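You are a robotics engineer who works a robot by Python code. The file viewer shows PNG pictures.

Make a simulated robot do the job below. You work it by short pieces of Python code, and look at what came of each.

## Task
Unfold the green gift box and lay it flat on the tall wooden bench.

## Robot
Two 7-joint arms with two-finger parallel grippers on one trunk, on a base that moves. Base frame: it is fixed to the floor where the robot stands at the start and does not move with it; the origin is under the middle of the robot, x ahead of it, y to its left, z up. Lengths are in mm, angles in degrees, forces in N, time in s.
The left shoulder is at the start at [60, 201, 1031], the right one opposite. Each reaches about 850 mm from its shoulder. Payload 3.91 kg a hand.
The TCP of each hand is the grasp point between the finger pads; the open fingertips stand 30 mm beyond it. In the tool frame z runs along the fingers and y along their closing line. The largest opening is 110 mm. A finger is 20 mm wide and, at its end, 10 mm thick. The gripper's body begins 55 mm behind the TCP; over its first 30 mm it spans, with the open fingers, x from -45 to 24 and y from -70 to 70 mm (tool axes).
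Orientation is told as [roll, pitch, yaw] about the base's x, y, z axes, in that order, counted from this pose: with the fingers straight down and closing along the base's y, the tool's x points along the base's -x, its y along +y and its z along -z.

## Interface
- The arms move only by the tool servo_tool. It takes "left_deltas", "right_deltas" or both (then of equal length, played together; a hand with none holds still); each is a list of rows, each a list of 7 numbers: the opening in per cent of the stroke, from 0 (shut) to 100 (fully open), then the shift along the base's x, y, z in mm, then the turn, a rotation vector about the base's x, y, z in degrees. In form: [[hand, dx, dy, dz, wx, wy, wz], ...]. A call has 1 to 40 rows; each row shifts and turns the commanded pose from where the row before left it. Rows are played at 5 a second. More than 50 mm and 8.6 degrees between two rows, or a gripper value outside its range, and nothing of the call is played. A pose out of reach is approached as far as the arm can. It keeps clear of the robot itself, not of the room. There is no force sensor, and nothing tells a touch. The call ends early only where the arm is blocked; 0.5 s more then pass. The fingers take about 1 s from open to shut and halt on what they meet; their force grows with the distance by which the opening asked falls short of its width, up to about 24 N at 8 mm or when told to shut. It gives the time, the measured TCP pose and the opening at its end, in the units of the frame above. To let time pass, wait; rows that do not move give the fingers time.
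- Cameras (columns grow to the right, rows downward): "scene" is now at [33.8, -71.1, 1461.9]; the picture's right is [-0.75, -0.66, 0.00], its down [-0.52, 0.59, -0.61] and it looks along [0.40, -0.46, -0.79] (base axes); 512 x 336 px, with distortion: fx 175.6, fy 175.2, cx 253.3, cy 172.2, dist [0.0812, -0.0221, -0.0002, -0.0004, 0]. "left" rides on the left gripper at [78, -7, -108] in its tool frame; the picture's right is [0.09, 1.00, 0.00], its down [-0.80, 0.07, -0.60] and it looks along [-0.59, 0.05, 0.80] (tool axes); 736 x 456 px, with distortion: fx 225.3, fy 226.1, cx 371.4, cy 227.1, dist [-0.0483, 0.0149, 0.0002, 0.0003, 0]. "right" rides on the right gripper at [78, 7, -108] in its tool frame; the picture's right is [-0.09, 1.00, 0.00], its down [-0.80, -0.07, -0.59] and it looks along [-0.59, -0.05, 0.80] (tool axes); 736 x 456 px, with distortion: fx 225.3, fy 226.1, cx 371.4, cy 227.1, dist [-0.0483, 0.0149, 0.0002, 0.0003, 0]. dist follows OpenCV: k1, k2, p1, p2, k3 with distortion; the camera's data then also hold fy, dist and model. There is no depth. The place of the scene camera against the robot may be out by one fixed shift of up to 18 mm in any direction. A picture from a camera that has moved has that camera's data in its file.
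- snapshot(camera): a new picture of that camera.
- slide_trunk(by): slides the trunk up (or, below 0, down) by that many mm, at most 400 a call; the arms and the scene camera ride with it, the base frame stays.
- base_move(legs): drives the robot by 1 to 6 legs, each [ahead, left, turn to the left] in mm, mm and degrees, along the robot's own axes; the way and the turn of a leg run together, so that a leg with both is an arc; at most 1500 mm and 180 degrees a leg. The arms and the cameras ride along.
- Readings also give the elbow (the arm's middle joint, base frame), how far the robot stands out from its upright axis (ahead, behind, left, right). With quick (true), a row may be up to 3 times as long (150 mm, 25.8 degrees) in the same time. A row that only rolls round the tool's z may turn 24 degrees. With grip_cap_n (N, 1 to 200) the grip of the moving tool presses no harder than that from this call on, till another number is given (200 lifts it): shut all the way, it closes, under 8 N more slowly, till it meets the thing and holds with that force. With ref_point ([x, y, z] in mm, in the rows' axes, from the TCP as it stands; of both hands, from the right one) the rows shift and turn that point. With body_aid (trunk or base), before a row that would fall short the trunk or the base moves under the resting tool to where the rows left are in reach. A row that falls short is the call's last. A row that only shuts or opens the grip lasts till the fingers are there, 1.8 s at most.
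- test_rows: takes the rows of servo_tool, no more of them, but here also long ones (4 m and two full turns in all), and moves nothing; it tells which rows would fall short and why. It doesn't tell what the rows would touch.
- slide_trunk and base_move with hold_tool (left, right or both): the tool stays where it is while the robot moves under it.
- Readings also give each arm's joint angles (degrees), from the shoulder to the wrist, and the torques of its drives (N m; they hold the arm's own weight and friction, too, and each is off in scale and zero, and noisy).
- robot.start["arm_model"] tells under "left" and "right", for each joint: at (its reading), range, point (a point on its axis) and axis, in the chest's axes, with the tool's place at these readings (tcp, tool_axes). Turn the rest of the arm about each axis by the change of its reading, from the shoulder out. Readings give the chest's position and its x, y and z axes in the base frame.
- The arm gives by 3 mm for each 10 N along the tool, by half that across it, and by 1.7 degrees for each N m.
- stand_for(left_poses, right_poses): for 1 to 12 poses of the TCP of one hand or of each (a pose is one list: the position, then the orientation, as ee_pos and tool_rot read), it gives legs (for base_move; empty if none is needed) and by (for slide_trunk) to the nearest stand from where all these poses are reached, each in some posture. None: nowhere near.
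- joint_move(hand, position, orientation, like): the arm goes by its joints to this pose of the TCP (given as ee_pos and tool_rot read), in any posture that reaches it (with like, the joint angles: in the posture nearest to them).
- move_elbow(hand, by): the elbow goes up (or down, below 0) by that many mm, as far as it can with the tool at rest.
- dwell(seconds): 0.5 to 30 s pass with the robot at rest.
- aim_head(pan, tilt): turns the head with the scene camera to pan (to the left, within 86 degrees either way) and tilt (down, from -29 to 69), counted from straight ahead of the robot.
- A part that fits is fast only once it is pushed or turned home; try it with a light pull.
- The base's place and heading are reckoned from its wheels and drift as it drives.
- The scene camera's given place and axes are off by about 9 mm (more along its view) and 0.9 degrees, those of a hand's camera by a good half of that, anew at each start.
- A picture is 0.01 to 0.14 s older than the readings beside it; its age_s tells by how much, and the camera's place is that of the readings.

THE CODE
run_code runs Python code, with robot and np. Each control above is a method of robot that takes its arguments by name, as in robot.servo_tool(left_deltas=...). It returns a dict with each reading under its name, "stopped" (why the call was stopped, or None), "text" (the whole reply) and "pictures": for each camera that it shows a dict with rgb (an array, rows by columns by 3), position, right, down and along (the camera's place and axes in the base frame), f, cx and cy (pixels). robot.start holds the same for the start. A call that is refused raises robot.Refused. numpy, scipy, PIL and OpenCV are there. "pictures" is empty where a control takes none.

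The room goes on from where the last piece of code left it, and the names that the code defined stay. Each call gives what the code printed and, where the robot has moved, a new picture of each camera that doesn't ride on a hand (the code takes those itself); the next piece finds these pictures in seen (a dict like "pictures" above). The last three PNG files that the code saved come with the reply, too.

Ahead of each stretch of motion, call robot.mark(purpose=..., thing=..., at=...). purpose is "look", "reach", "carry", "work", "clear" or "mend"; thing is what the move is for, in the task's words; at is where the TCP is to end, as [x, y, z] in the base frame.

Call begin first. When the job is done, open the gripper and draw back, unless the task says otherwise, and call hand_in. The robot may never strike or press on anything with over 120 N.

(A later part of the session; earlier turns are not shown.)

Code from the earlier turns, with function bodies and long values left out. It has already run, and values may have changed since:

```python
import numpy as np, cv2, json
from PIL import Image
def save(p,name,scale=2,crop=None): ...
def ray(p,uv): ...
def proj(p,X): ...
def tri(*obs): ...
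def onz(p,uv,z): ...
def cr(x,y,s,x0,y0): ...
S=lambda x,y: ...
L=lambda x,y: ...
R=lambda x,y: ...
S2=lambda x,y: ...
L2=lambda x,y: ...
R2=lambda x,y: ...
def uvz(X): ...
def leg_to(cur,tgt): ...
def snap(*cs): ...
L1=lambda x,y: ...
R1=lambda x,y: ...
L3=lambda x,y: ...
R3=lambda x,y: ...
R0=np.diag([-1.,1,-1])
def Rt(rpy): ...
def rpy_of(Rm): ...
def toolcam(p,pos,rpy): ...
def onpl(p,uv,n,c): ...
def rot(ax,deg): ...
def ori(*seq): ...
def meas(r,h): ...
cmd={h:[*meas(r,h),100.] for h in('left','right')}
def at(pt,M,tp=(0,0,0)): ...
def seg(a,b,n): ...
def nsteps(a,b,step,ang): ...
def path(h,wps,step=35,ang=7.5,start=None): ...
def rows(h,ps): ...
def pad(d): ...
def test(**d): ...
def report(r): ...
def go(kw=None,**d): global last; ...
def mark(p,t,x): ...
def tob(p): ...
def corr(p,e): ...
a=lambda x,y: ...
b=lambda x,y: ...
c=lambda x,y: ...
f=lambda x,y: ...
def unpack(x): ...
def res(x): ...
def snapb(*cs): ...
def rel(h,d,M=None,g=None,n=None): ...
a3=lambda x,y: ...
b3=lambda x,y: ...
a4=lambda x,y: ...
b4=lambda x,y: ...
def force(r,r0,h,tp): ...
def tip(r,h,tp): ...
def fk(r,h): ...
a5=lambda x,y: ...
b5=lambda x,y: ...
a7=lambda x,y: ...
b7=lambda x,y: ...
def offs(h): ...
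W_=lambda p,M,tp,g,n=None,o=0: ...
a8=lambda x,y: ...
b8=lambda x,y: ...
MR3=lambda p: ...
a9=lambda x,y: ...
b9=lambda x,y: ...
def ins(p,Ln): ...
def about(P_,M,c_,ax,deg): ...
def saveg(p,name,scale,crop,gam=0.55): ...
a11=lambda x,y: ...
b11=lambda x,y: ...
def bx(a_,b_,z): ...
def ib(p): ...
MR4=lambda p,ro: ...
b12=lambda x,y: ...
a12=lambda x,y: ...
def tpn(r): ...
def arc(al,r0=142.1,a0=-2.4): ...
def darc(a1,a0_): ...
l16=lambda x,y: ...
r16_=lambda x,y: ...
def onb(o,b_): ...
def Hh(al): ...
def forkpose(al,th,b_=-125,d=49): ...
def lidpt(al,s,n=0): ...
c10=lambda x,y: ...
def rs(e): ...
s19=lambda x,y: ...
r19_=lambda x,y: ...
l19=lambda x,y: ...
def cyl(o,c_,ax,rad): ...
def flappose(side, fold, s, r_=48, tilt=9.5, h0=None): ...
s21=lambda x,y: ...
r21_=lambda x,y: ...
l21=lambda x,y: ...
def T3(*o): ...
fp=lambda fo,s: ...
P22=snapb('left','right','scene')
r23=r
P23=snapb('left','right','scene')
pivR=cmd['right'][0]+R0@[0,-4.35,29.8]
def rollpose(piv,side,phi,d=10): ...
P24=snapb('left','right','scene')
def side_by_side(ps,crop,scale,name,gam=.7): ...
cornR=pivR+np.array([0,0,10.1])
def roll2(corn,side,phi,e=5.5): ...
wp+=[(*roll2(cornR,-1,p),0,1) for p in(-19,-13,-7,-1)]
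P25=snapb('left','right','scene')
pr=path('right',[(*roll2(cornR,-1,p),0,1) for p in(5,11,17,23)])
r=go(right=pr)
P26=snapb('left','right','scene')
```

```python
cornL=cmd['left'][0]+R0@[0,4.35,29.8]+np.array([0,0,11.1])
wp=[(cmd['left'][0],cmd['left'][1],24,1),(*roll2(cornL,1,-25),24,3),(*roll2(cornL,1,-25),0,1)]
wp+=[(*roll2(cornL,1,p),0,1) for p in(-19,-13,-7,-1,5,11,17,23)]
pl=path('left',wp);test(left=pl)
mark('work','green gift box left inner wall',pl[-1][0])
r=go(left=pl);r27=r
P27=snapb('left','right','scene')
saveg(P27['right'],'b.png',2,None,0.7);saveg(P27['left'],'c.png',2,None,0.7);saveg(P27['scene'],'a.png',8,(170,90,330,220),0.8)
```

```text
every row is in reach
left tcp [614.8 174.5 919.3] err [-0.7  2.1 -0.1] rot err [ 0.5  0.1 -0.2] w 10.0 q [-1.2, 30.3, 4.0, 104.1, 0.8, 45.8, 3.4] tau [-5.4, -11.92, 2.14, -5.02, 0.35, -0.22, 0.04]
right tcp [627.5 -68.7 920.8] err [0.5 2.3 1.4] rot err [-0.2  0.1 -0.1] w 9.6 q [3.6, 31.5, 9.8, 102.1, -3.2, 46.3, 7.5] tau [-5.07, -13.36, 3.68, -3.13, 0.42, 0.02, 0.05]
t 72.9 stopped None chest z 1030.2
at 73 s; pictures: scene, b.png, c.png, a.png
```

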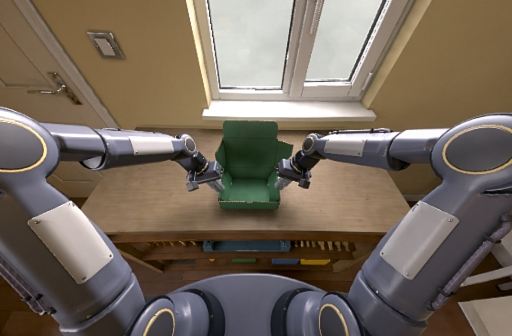

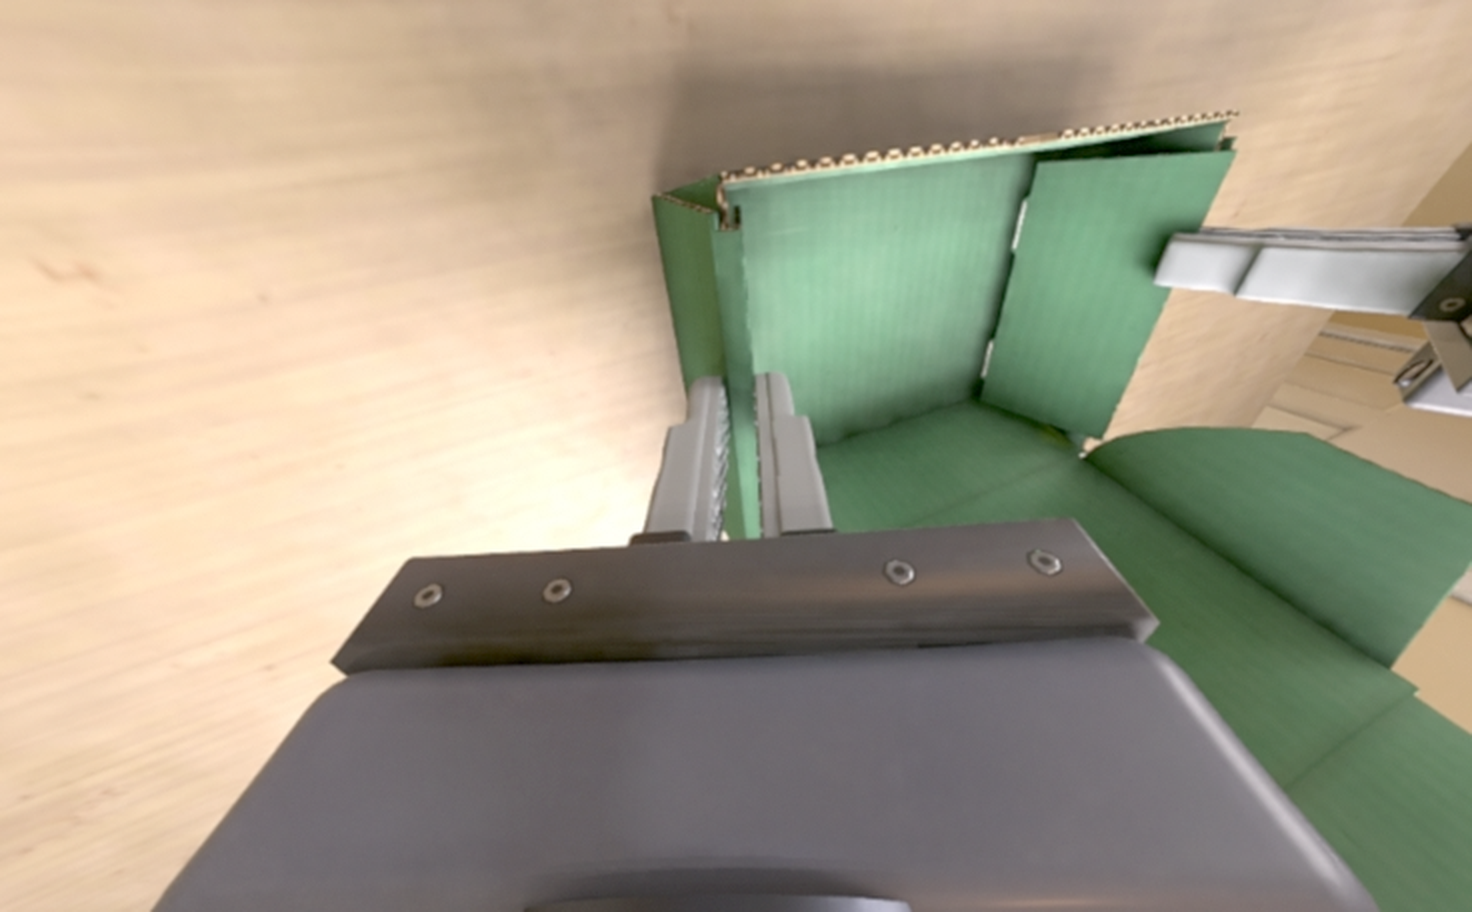

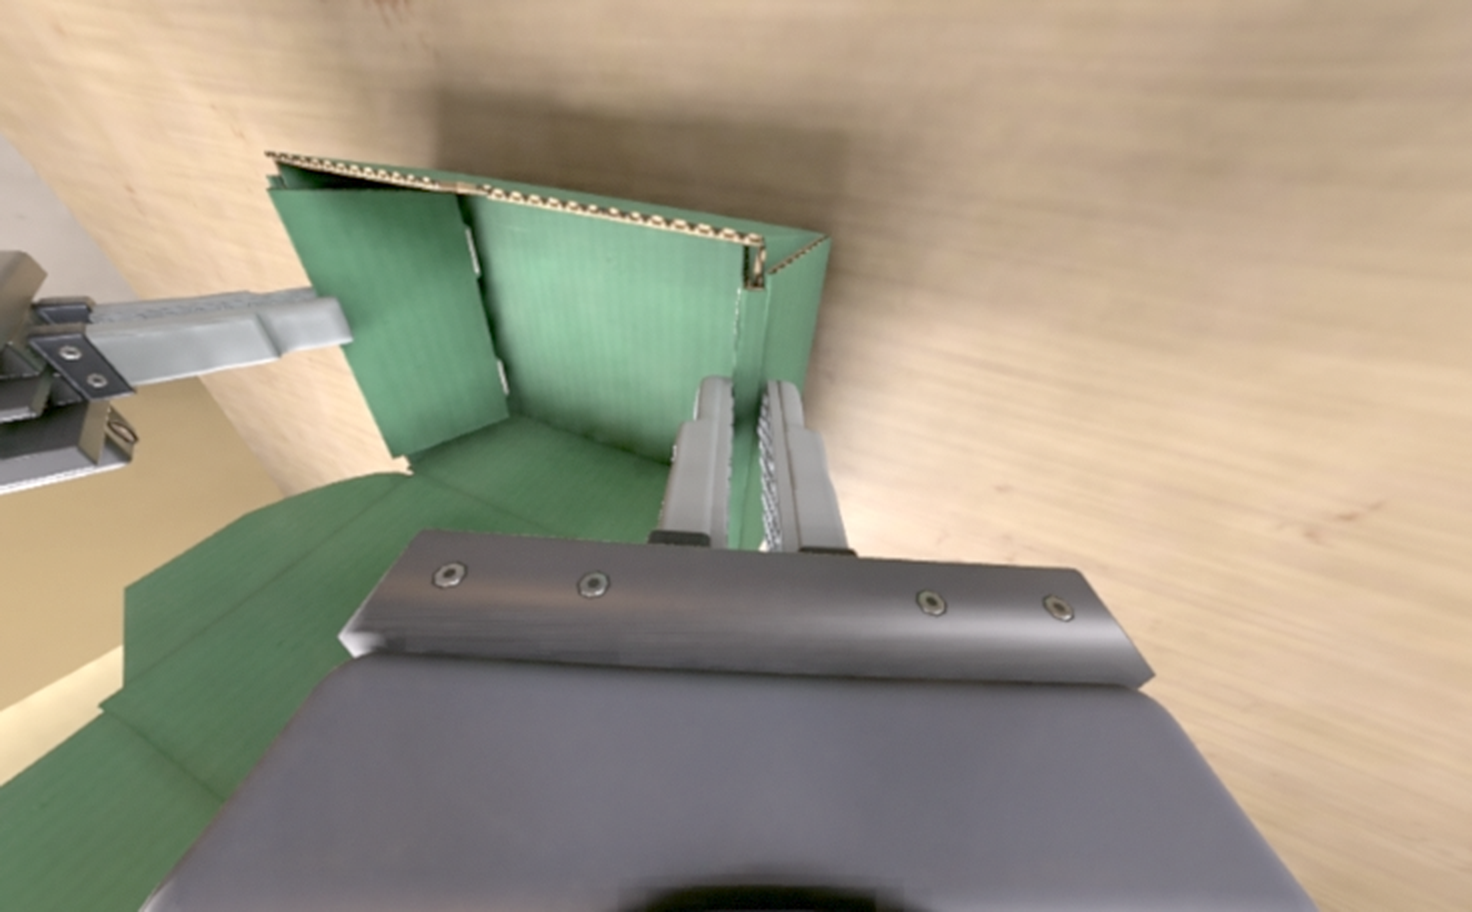

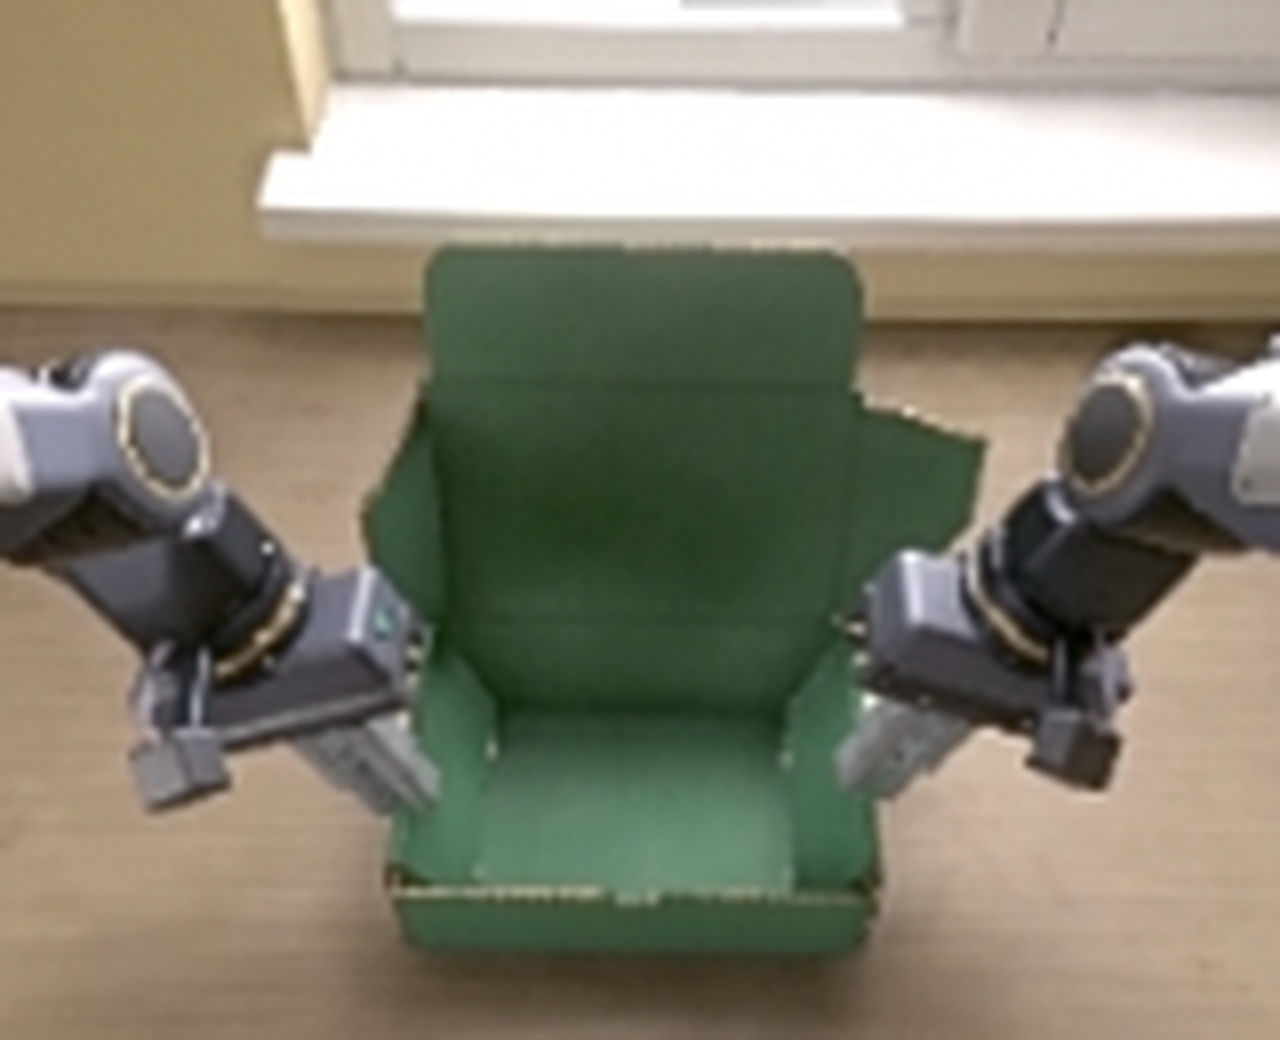

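```python
def roll3(corn,side,phi,e=5.5,w=10.5):
    M=ori(('u',-side*phi));return at(corn-[0,0,e],M,(0,side*w/2,29.8)),M
s27=lambda x,y:(P27['scene'],cr(x,y,8,170,90));r27_=lambda x,y:(P27['right'],cr(x,y,2,0,0));l27=lambda x,y:(P27['left'],cr(x,y,2,0,0))
print('L hinge top',T3(r27_(1392,668),s27(422,418)),'lid cornerL',T3(r27_(1417,692),s27(418,385)),'L hinge bot',T3(r27_(1084,457),s27(447,620)),'R lid corner',T3(l27(100,708),s27(862,392)))
print('flap pt',T3(r27_(1303,432),s27(368,555)))
h0L=bx(151.5,-11,895);fpL=lambda fo,s,t=10:flappose(1,fo,s,48,t,h0L)
wp=[(*roll3(cornL,1,p),0,1) for p in(29,35,41)]
q=roll3(cornL,1,41);wp+=[(*q,35,1),(q[0]+q[1]@[0,0,-35],q[1],35,1),(bx(70,55,1020),ori(('u',-18),('z',-8)),30,4),(*fpL(70,158),30,3)]
pl=path('left',wp);print(max(np.linalg.norm(x[4:]) for x in rows('left',pl)),max(np.linalg.norm(x[1:4]) for x in rows('left',pl)))
for q in pl[3:]: print(ib(q[0]+q[1]@[0,0,30]),ib(q[0]+q[1]@[-45,-25,-55]),ib(q[0]+q[1]@[-24,-70,-55]))
test(left=pl)
```

```text
L hinge top (array([ 166.7,  -15.8, 1029.3]), [3.8, 3.8]) lid cornerL (array([ 175.4,  -13.1, 1038.5]), [1.3, 1.3]) L hinge bot (array([153.1, -12.2, 897.2]), [2.3, 2.3]) R lid corner (array([ 174.1, -215. , 1038.1]), [1.5, 1.5])
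flap pt (array([117.6,  16.2, 969.9]), [10.2, 10.2])
7.290966056803025 36.42488540873209
[ 43.5  -4.2 893.1] [ 88.5  32.7 973.6] [  67.5   -1.3 1003.2]
[ 43.5  18.7 919.5] [  88.5   55.6 1000.1] [  67.5   21.7 1029.6]
[ 49.7  25.2 937.1] [  95.2   52.3 1021.2] [  72.8   16.3 1047.1]
[ 55.9  32.  955. ] [ 101.6   48.9 1041.6] [  77.8   11.3 1063.6]
[ 62.3  38.8 973.1] [ 107.7   45.4 1061.2] [  82.4    6.7 1079.2]
[ 68.7  45.8 991.5] [ 113.6   42.  1080. ] [  86.9    2.6 1093.9]
[  90.4   32.2 1013.5] [ 137.4   16.5 1099.6] [ 108.   -22.  1110.7]
[ 112.3   18.8 1035.8] [ 160.3   -8.7 1118.3] [ 128.3  -45.7 1126.8]
[ 134.5    5.4 1058.4] [ 182.5  -33.5 1136.3] [ 147.9  -68.6 1142.4]
every row is in reach
at 73 s; pictures: scene
```

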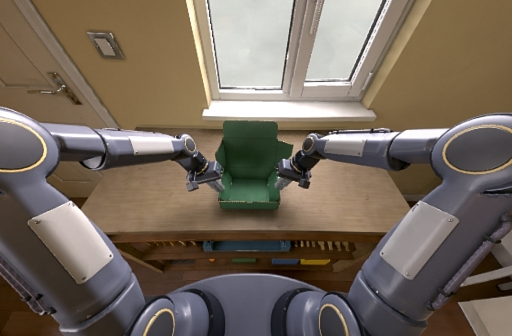

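```python
h0L=bx(151.5,-12,895)
wp=[(*roll3(cornL,1,p),0,1) for p in(29,35,41)]
q=roll3(cornL,1,41);wp+=[(*q,35,1),(q[0]+q[1]@[0,0,-35],q[1],35,1),(bx(66,45,1066),ori(('u',-16),('z',-8)),30,4),(*fpL(70,158),30,3)]
pl=path('left',wp)
mark('work','green gift box left inner wall',pl[2][0])
r=go(left=pl[:3])
mark('reach','green gift box left dust flap',pl[-1][0])
r=go(left=pl[3:]);r28=r
P28=snapb('left','right','scene')
saveg(P28['right'],'b.png',2,None,0.7);saveg(P28['left'],'c.png',2,None,0.7);saveg(P28['scene'],'a.png',8,(170,90,330,220),0.8)
```

```text
left tcp [612.6 181.8 916.5] err [-2.9  0.4  0.8] rot err [ 0.3 -0.1 -0.1] w 10.6 q [17.3, 32.7, 14.4, 104.5, 17.5, 47.1, -17.9] tau [-5.5, -12.28, 4.12, -3.97, 0.86, 0.5, -0.08]
right tcp [627.5 -69.1 920.7] err [0.5 1.8 1.3] rot err [-0.3 -0.   0. ] w 9.6 q [3.7, 31.5, 9.8, 102.1, -3.3, 46.4, 7.4] tau [-5.62, -12.69, 4.58, -3.43, 0.81, -0.03, 0.09]
t 74.0 stopped None chest z 1030.2
left tcp [ 710.3  174.  1089. ] err [-1.5  3.6  1. ] rot err [ 0.2 -0.2  0.2] w 33.1 q [-14.1, 44.5, 8.4, 50.2, -21.3, 102.0, 1.0] tau [-6.25, -16.08, 1.38, -5.91, -0.1, 0.09, -0.02]
right tcp [627.4 -68.9 920.7] err [0.4 2.  1.3] rot err [-0.1  0.1 -0.2] w 9.6 q [3.7, 31.4, 9.9, 102.3, -3.2, 46.2, 7.3] tau [-4.7, -12.55, 3.58, -3.76, 0.36, 0.03, 0.1]
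t 76.7 stopped None chest z 1030.1
at 77 s; pictures: scene, b.png, c.png, a.png
```

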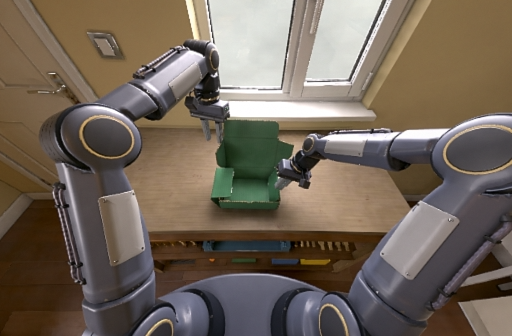

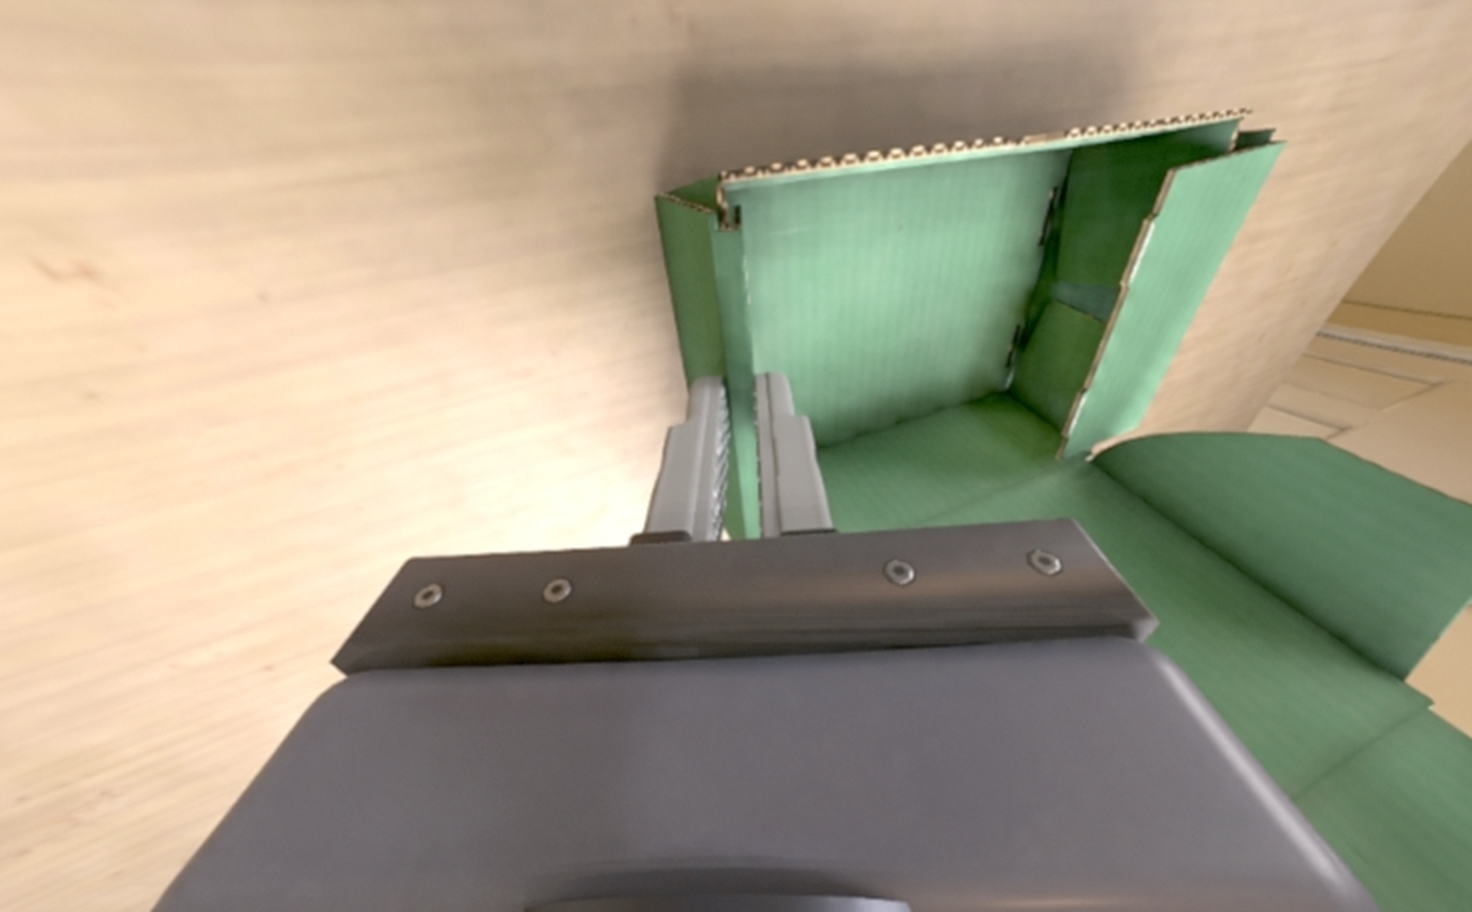

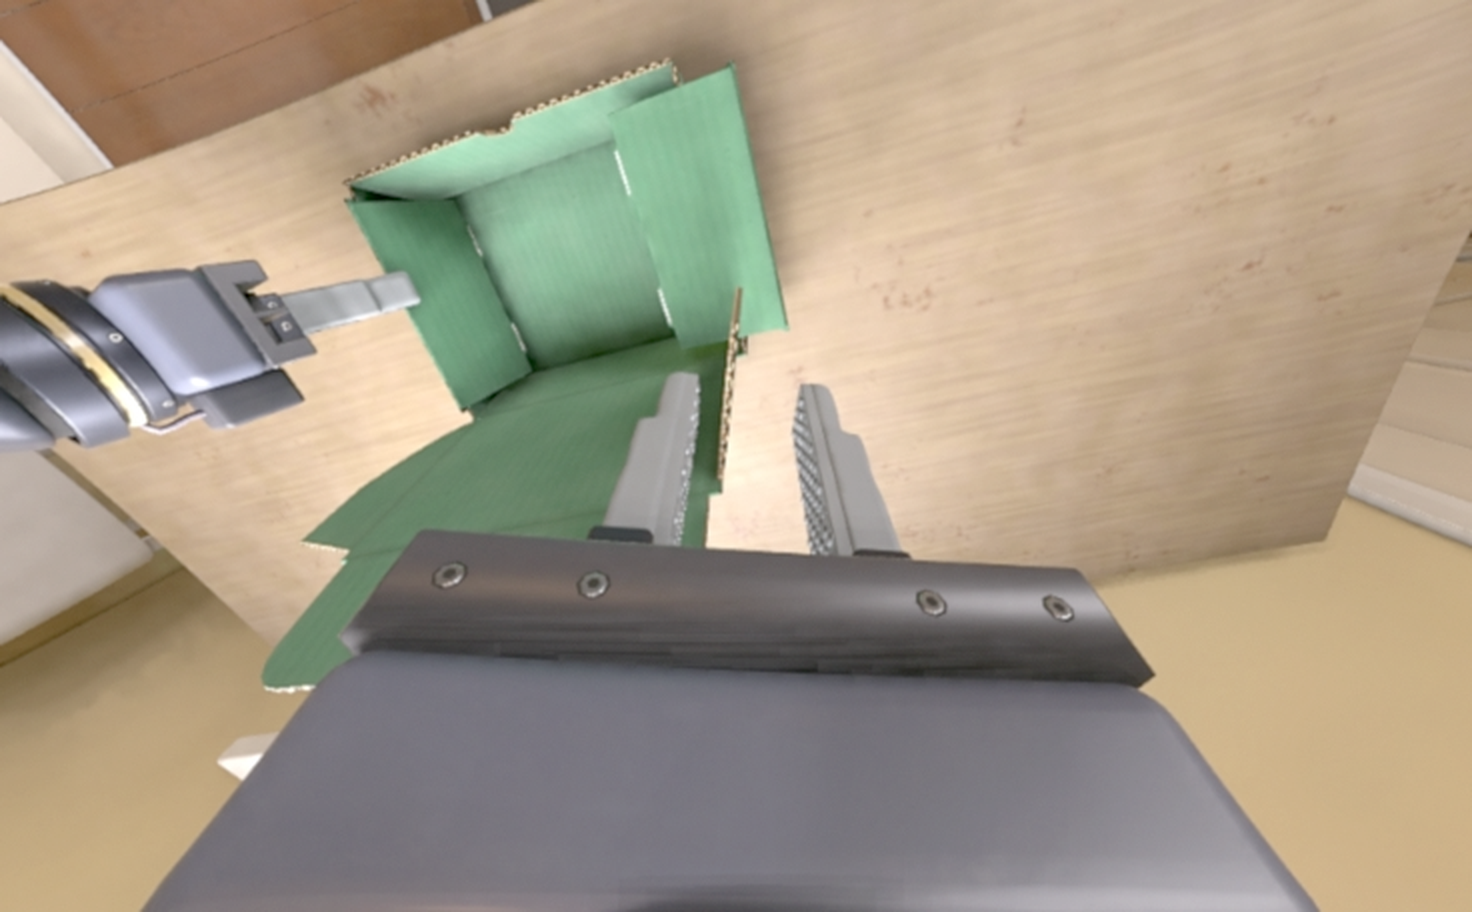

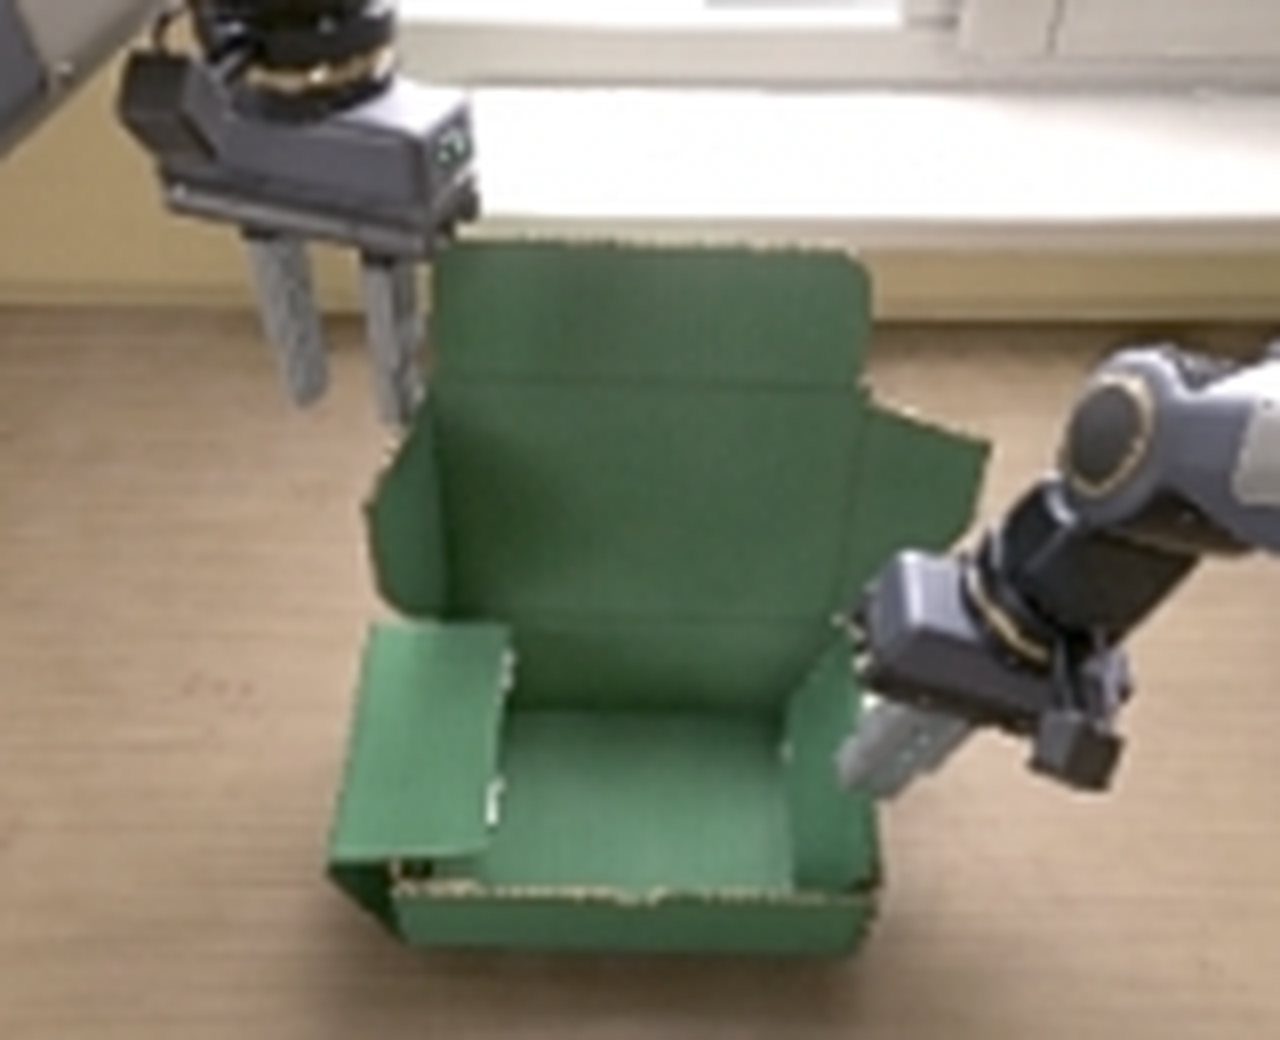

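```python
def mk(P,sc=(8,170,90)):
    return (lambda x,y:(P['scene'],cr(x,y,*sc))),(lambda x,y:(P['left'],cr(x,y,2,0,0))),(lambda x,y:(P['right'],cr(x,y,2,0,0)))
s_,l_,r_=mk(P28)
print('lid cornerL',T3(l_(719,492),r_(1432,705)),'hinge top',T3(l_(722,478),r_(1405,680)),'hinge bot',T3(r_(1092,460),l_(737,352)))
print('inner free front',T3(l_(609,114),r_(1168,171)),'inner free back',T3(l_(682,348),r_(1062,458)),'strip front',T3(l_(731,68),r_(1283,142)),'strip back',T3(l_(785,328),s_(372,625)))
print('front wall L',T3(l_(668,62),r_(1244,112)),'front wall R',T3(l_(347,182),r_(722,176)))
print('R inner free front',ib(onz(*l_(455,199),832)),'ear tips',ib(onz(*r_(1055,283),830)),ib(onz(*r_(1052,300),830)))
```

```text
lid cornerL (array([ 175.2,  -16.9, 1042.7]), [0.0, 0.0]) hinge top (array([ 172.7,  -15.4, 1035.4]), [0.2, 0.2]) hinge bot (array([153.1, -11.1, 902.2]), [1.4, 1.4])
inner free front (array([  3.5, -46.2, 901.3]), [0.4, 0.4]) inner free back (array([139.6, -45.6, 903.7]), [0.3, 0.3]) strip front (array([  1.3,  25.8, 900.8]), [0.2, 0.2]) strip back (array([144. ,  25.2, 901. ]), [0.6, 0.6])
front wall L (array([-11.2,  -6.7, 897.9]), [0.1, 0.1]) front wall R (array([ -12.1, -223.8,  892.7]), [0.2, 0.2])
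R inner free front [   2.8 -196.   832. ] ear tips [ 72.6  13.9 830. ] [ 83.7  15.9 830. ]
at 77 s; pictures: none, as the robot has not moved
```

```python
h0L=bx(153.5,-16.8,898);fpL=lambda fo,s:flappose(1,fo,s,48,8.5,h0L)
wp=[(*fpL(70,100),22,2),(*fpL(70,99),2,1)]+[(*fpL(fo,99),2,1) for fo in np.linspace(70,-26,13)[1:]]+[(*fpL(-18,99),2,1),(*fpL(-10,99),10,1),(*fpL(-2,110),30,1),(*fpL(0,150),30,1)]
pl=path('left',wp);test(left=pl)
mark('work','green gift box left dust flap',pl[14][0])
r=go(left=pl);r29=r
P29=snapb('left','right','scene')
saveg(P29['right'],'b.png',2,None,0.7);saveg(P29['left'],'c.png',2,None,0.7);saveg(P29['scene'],'a.png',8,(170,90,330,220),0.8)
```

```text
every row is in reach
left tcp [ 750.8  196.7 1078.3] err [-1.3 -0.5  2.3] rot err [-0.2 -0.1 -0.1] w 33.4 q [-7.3, 52.1, 20.9, 38.3, -32.5, 105.9, -71.5] tau [-6.65, -17.65, 1.62, -5.16, -0.21, 0.16, -0.1]
right tcp [627.5 -68.8 920.6] err [0.5 2.2 1.2] rot err [-0.1  0.  -0.2] w 9.6 q [3.7, 31.5, 9.8, 102.3, -3.2, 46.1, 7.3] tau [-4.56, -12.94, 3.52, -3.61, 0.33, -0.01, 0.03]
t 81.1 stopped None chest z 1030.5
at 81 s; pictures: scene, b.png, c.png, a.png
```

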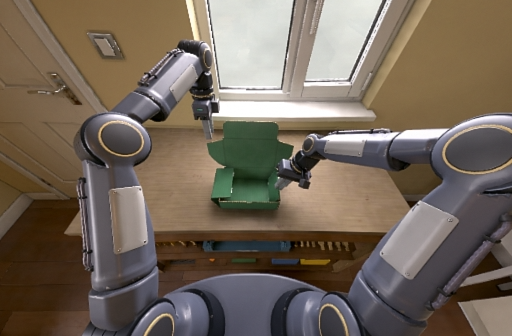

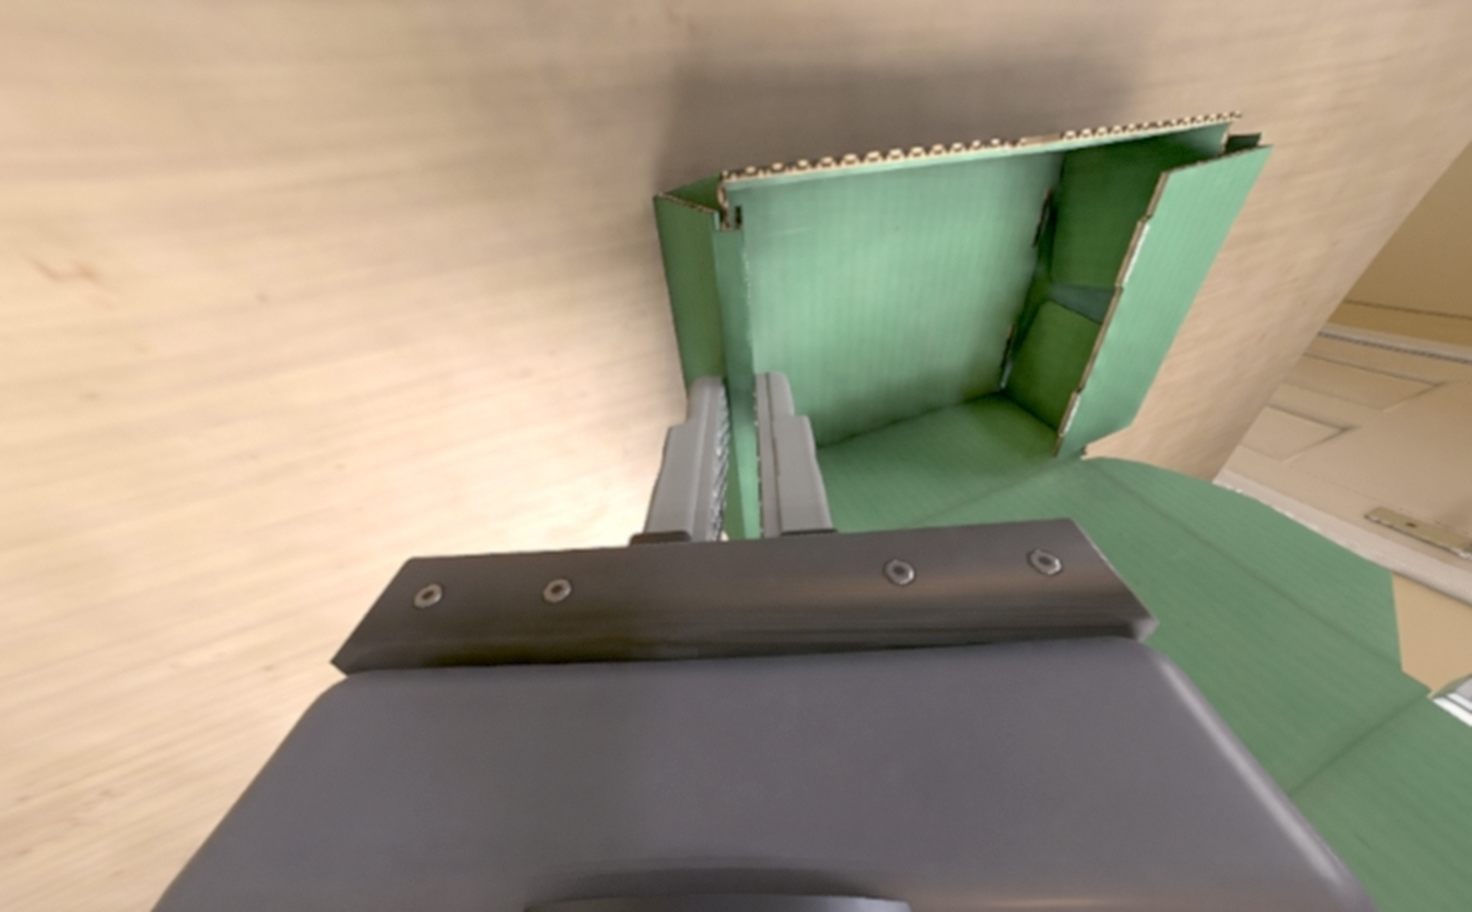

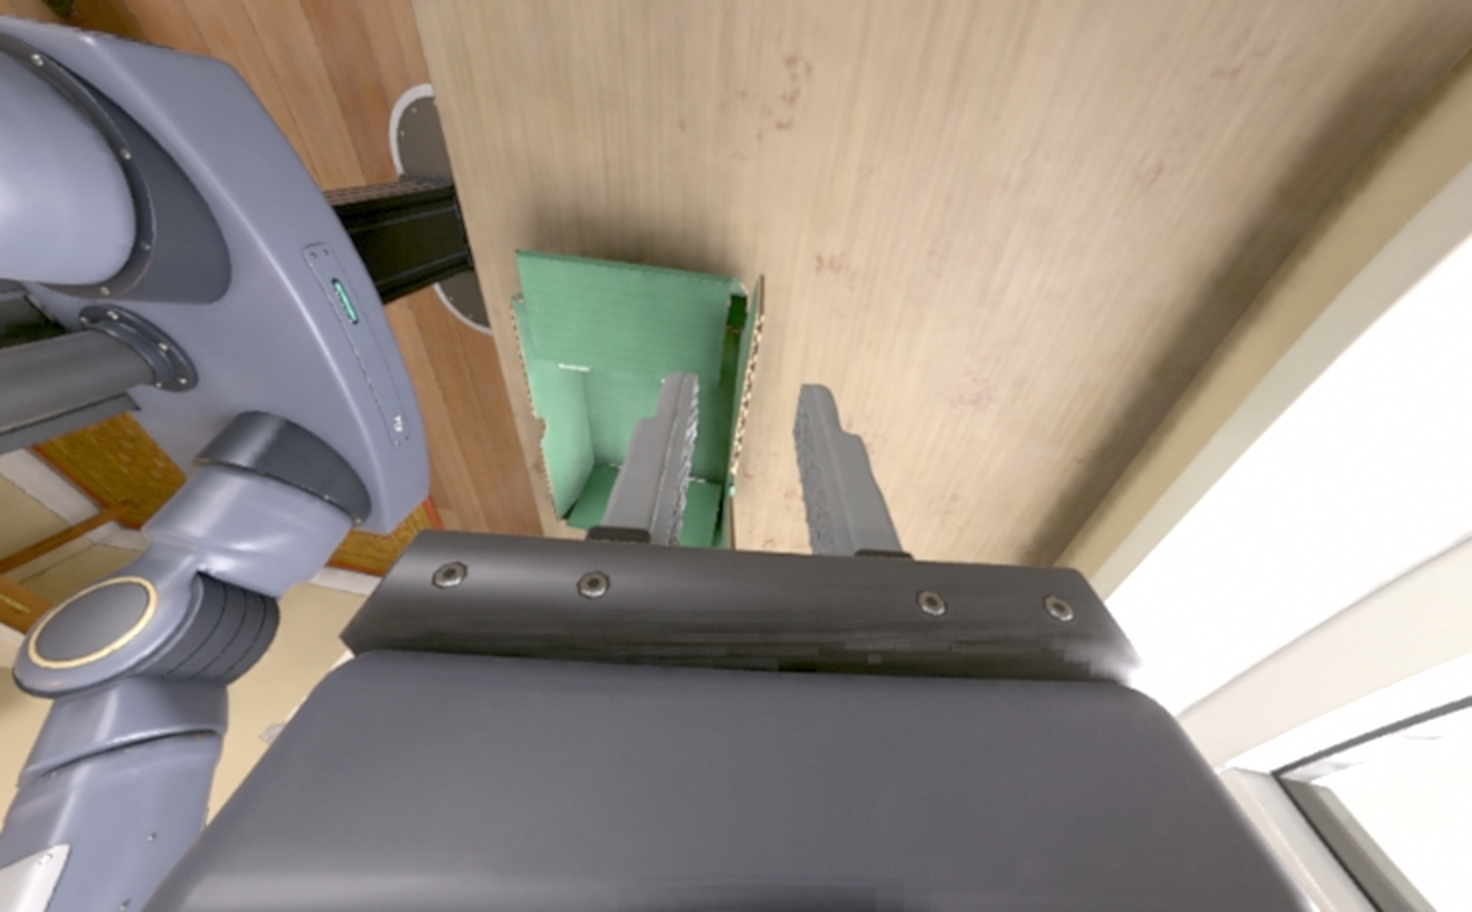

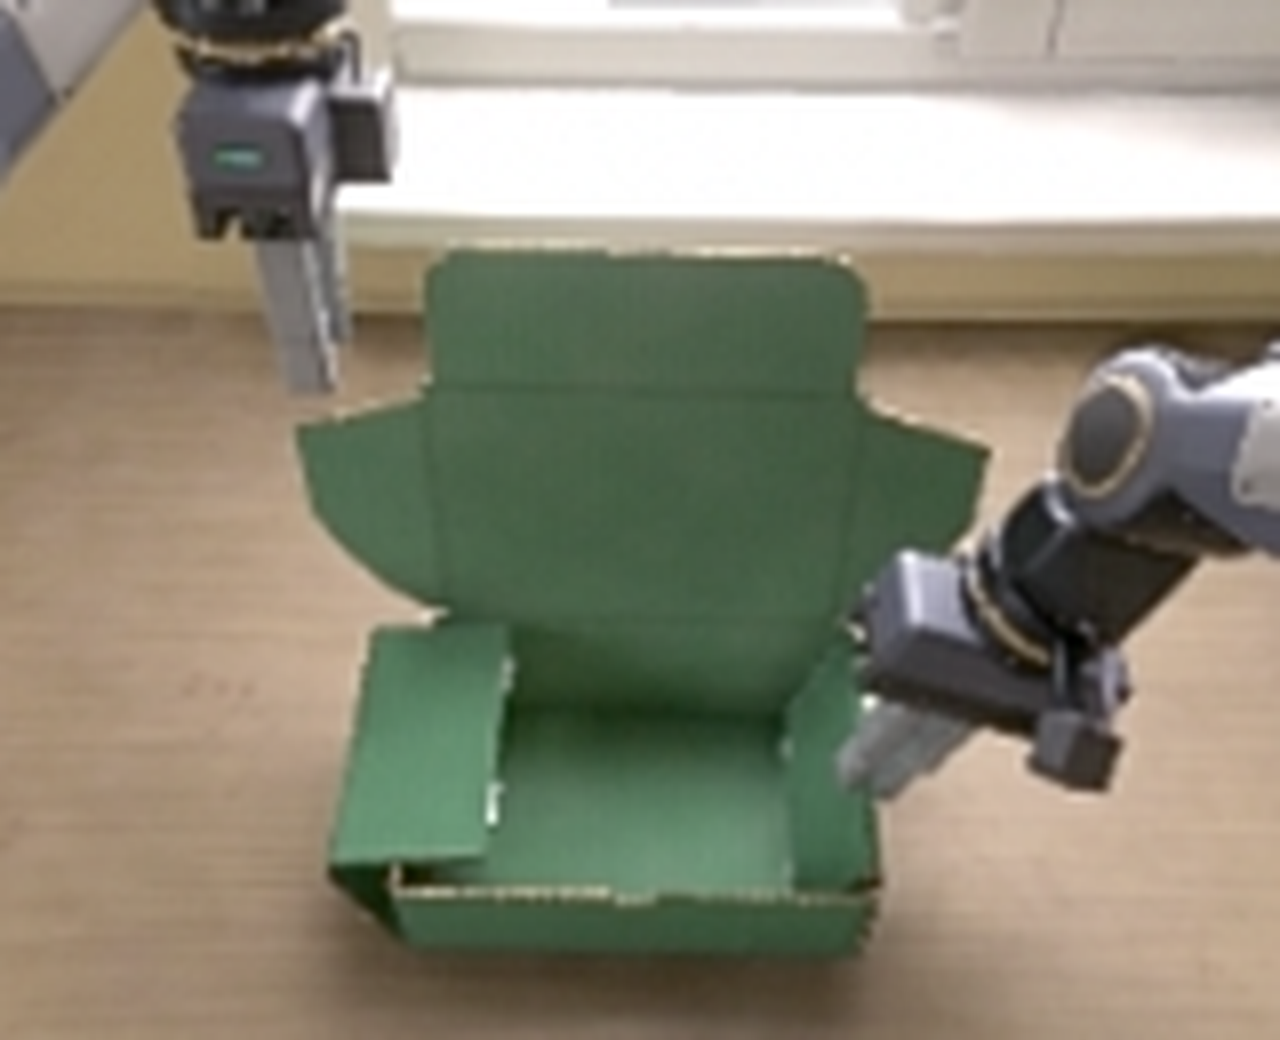

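```python
s_,l_,r_=mk(P29)
print('inner free front',T3(l_(531,362),r_(1162,173)),'strip front',T3(l_(517,252),r_(1271,146)),'front wall L',T3(l_(512,298),r_(1234,115)))
def fk_or(side,lam,p): return ori(('v',-p),('u',-side*lam))
def hingept(side,beta,b0):
    t=np.radians(beta);return np.array([b0+side*72*np.sin(t),824+75*np.cos(t)])
def inner_fork(side,lam,beta,b0,a_=112,p=40,r_=28):
    t=np.radians(lam);h=hingept(side,beta,b0)+r_*np.array([side*np.sin(t),np.cos(t)]);M=fk_or(side,lam,p)
    return at(bx(a_,h[0],h[1]),M,(0,0,30)),M
def hook(side,th,beta,b0,g,eng=28,a_=112,p=40,lam=-50):
    t=np.radians(th);Ee=hingept(side,beta,b0)+70*np.array([-side*np.cos(t),np.sin(t)]);l=np.radians(lam)
    tp=Ee-eng*np.array([side*np.sin(l),np.cos(l)]);M=fk_or(side,lam,p)
    return at(bx(a_,tp[0],tp[1]),M,(0,-side*g*.55,30)),M,g
b0=-3.
print(hingept(1,25,b0))
pre=hook(1,-7,25,b0,55,eng=-14);ins_=hook(1,-7,25,b0,55,eng=26)
Mmid=ori(('z',-45),('v',-15),('u',18))
wp=[(bx(120,10,1085),ori(('z',-75),('v',0),('u',5)),40,3),(pre[0]+[0,-15,45],pre[1],55,11),(*pre,1),(*ins_,2)]
pl=path('left',wp);print(max(np.linalg.norm(x[4:]) for x in rows('left',pl)),max(np.linalg.norm(x[1:4]) for x in rows('left',pl)))
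for q in pl: print([ib(q[0]+q[1]@x).round(0) for x in([0,-q[2]*.55-9,30],[0,q[2]*.55,30],[24,-70,-55],[24,-70,-85],[78,-7,-108],[0,0,-205])])
wp2=[(*hook(1,8,27,b0,50,30),2),(*hook(1,24,30,b0,35,36),2),(*hook(1,38,30,b0,16,42),2),(*inner_fork(1,-48,30,b0),5,1)]
wp2+=[(*inner_fork(1,l,be,b0),5,1) for l,be in zip(np.linspace(-48,66,15)[1:],np.linspace(30,20,15)[1:])]
pl2=path('left',wp2,start=pl[-1])
q0=[cmd['right'][0]+[0,0,-3],cmd['right'][1],0]
pr=path('right',[(*q0,1)]+[(*roll3(cornR+[0,0,-3],-1,p),0,1) for p in(29,35,41)])
test(left=pl+pl2,right=pr)
```

```text
inner free front (array([  2.8, -47.8, 901.3]), [2.2, 2.2]) strip front (array([  3. ,  28.6, 896.4]), [0.3, 0.3]) front wall L (array([ -9.9,  -3.8, 893.4]), [0.1, 0.1])
[ 27.43 891.97]
7.233851704319704 47.43416490252569
[array([ 130.,   22., 1052.]), array([ 175.,   26., 1047.]), array([  94.,   40., 1141.]), array([  97.,   40., 1171.]), array([ 157.,   98., 1190.]), array([ 180.,   19., 1283.])]
[array([ 110.,   14., 1053.]), array([ 158.,   22., 1051.]), array([  70.,   26., 1141.]), array([  71.,   24., 1171.]), array([ 125.,   87., 1195.]), array([ 150.,    6., 1286.])]
[array([  90.,    5., 1054.]), array([ 141.,   18., 1056.]), array([  46.,   10., 1140.]), array([  46.,    8., 1170.]), array([  93.,   74., 1199.]), array([ 120.,   -8., 1289.])]
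[array([  90.,   -4., 1041.]), array([ 142.,   14., 1048.]), array([  39.,   -3., 1123.]), array([  36.,   -7., 1152.]), array([  75.,   62., 1187.]), array([  99.,  -19., 1278.])]
[array([  92.,  -12., 1029.]), array([ 141.,   10., 1041.]), array([  33.,  -17., 1104.]), array([  27.,  -21., 1134.]), array([  57.,   50., 1173.]), array([  78.,  -32., 1265.])]
[array([  93.,  -21., 1016.]), array([ 141.,    6., 1034.]), array([  28.,  -31., 1086.]), array([  20.,  -36., 1114.]), array([  40.,   36., 1157.]), array([  58.,  -46., 1250.])]
[array([  94.,  -28., 1004.]), array([ 139.,    1., 1028.]), array([  25.,  -45., 1067.]), array([  14.,  -51., 1094.]), array([  25.,   21., 1140.]), array([  40.,  -61., 1233.])]
[array([ 96., -36., 992.]), array([ 138.,   -2., 1022.]), array([  23.,  -58., 1048.]), array([  10.,  -66., 1074.]), array([  11.,    6., 1122.]), array([  23.,  -77., 1214.])]
[array([ 99., -43., 981.]), array([ 135.,   -7., 1015.]), array([  22.,  -72., 1029.]), array([   8.,  -81., 1054.]), array([  -2.,  -10., 1102.]), array([   7.,  -94., 1194.])]
[array([101., -50., 970.]), array([ 132.,  -11., 1009.]), array([  23.,  -85., 1010.]), array([   7.,  -96., 1033.]), array([ -13.,  -27., 1081.]), array([  -6., -112., 1172.])]
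[array([104., -56., 959.]), array([ 128.,  -15., 1003.]), array([ 25., -97., 992.]), array([   8., -110., 1013.]), array([ -22.,  -44., 1060.]), array([ -18., -130., 1150.])]
[array([107., -63., 949.]), array([123., -19., 997.]), array([  29., -109.,  973.]), array([  10., -124.,  992.]), array([ -29.,  -61., 1037.]), array([ -27., -149., 1126.])]
[array([109., -68., 940.]), array([118., -24., 990.]), array([  33., -121.,  956.]), array([  14., -137.,  973.]), array([ -34.,  -78., 1014.]), array([ -34., -168., 1101.])]
[array([112., -74., 930.]), array([112., -29., 984.]), array([  39., -131.,  939.]), array([  20., -149.,  954.]), array([-36., -95., 991.]), array([ -39., -186., 1076.])]
[array([112., -59., 886.]), array([112., -14., 939.]), array([  39., -116.,  894.]), array([  20., -134.,  909.]), array([-36., -80., 946.]), array([ -39., -171., 1031.])]
[array([112., -43., 873.]), array([112.,   1., 926.]), array([  39., -101.,  881.]), array([  20., -119.,  896.]), array([-36., -65., 933.]), array([ -39., -156., 1018.])]
[array([112., -28., 860.]), array([112.,  17., 913.]), array([ 39., -86., 868.]), array([  20., -103.,  883.]), array([-36., -50., 920.]), array([ -39., -141., 1006.])]
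every row is in reach
at 81 s; pictures: scene
```

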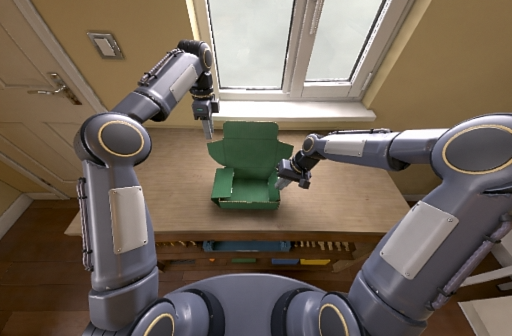

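```python
import inspect
P=snapb('left','right','scene')
saveg(P['scene'],'s.png',8,(170,90,330,220),0.8)
saveg(P['left'],'l.png',2,None,0.8)
saveg(P['right'],'r.png',2,None,0.8)
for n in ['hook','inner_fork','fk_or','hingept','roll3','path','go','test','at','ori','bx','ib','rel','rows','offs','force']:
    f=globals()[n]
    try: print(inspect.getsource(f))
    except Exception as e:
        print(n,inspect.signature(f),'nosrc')
for h in cmd: print(h,np.round(cmd[h][0],1),np.round(cmd[h][1],2).tolist(),cmd[h][2])
print(type(pl),len(pl),len(pl2),len(pr))
```

```text
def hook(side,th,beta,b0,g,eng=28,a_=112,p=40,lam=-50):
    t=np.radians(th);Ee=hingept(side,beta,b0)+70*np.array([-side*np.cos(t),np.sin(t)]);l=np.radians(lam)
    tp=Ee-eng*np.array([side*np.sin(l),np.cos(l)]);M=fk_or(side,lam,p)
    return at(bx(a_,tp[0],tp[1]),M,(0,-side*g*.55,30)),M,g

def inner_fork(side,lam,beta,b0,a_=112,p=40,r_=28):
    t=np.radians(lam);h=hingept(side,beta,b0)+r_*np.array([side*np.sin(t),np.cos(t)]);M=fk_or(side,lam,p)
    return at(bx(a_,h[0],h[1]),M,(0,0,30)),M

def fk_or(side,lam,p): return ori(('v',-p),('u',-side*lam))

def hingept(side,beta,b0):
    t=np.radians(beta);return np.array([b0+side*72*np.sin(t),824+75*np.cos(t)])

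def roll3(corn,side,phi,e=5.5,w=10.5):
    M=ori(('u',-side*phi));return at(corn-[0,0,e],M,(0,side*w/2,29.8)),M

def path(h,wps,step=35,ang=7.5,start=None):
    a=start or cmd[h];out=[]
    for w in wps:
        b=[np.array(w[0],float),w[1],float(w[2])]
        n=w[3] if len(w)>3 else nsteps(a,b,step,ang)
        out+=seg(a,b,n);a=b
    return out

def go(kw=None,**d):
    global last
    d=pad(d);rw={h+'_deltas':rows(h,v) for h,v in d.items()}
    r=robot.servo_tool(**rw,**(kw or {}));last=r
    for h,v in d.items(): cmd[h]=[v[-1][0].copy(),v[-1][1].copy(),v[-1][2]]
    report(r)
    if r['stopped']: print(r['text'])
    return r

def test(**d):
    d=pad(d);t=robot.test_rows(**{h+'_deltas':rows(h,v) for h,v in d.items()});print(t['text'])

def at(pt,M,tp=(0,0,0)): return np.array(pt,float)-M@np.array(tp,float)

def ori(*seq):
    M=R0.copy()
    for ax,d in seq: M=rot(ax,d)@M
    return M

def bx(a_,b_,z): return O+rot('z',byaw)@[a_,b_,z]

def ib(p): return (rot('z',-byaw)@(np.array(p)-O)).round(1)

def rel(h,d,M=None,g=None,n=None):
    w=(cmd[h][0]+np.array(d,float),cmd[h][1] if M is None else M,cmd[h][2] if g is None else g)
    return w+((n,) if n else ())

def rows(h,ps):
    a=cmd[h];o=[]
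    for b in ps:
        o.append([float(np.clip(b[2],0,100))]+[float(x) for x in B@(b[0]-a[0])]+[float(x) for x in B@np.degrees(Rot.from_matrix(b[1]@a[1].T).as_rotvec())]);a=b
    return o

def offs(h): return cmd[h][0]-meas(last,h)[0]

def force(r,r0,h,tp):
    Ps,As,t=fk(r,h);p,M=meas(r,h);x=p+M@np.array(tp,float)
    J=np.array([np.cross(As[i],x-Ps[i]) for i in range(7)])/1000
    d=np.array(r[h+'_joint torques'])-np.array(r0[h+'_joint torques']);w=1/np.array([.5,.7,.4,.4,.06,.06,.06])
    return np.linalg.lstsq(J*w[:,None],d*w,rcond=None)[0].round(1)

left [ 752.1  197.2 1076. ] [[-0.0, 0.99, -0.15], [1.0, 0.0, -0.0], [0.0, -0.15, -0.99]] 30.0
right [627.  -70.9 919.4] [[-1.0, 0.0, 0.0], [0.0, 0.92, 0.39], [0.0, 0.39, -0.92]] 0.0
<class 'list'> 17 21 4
at 81 s; pictures: s.png, l.png, r.png
```

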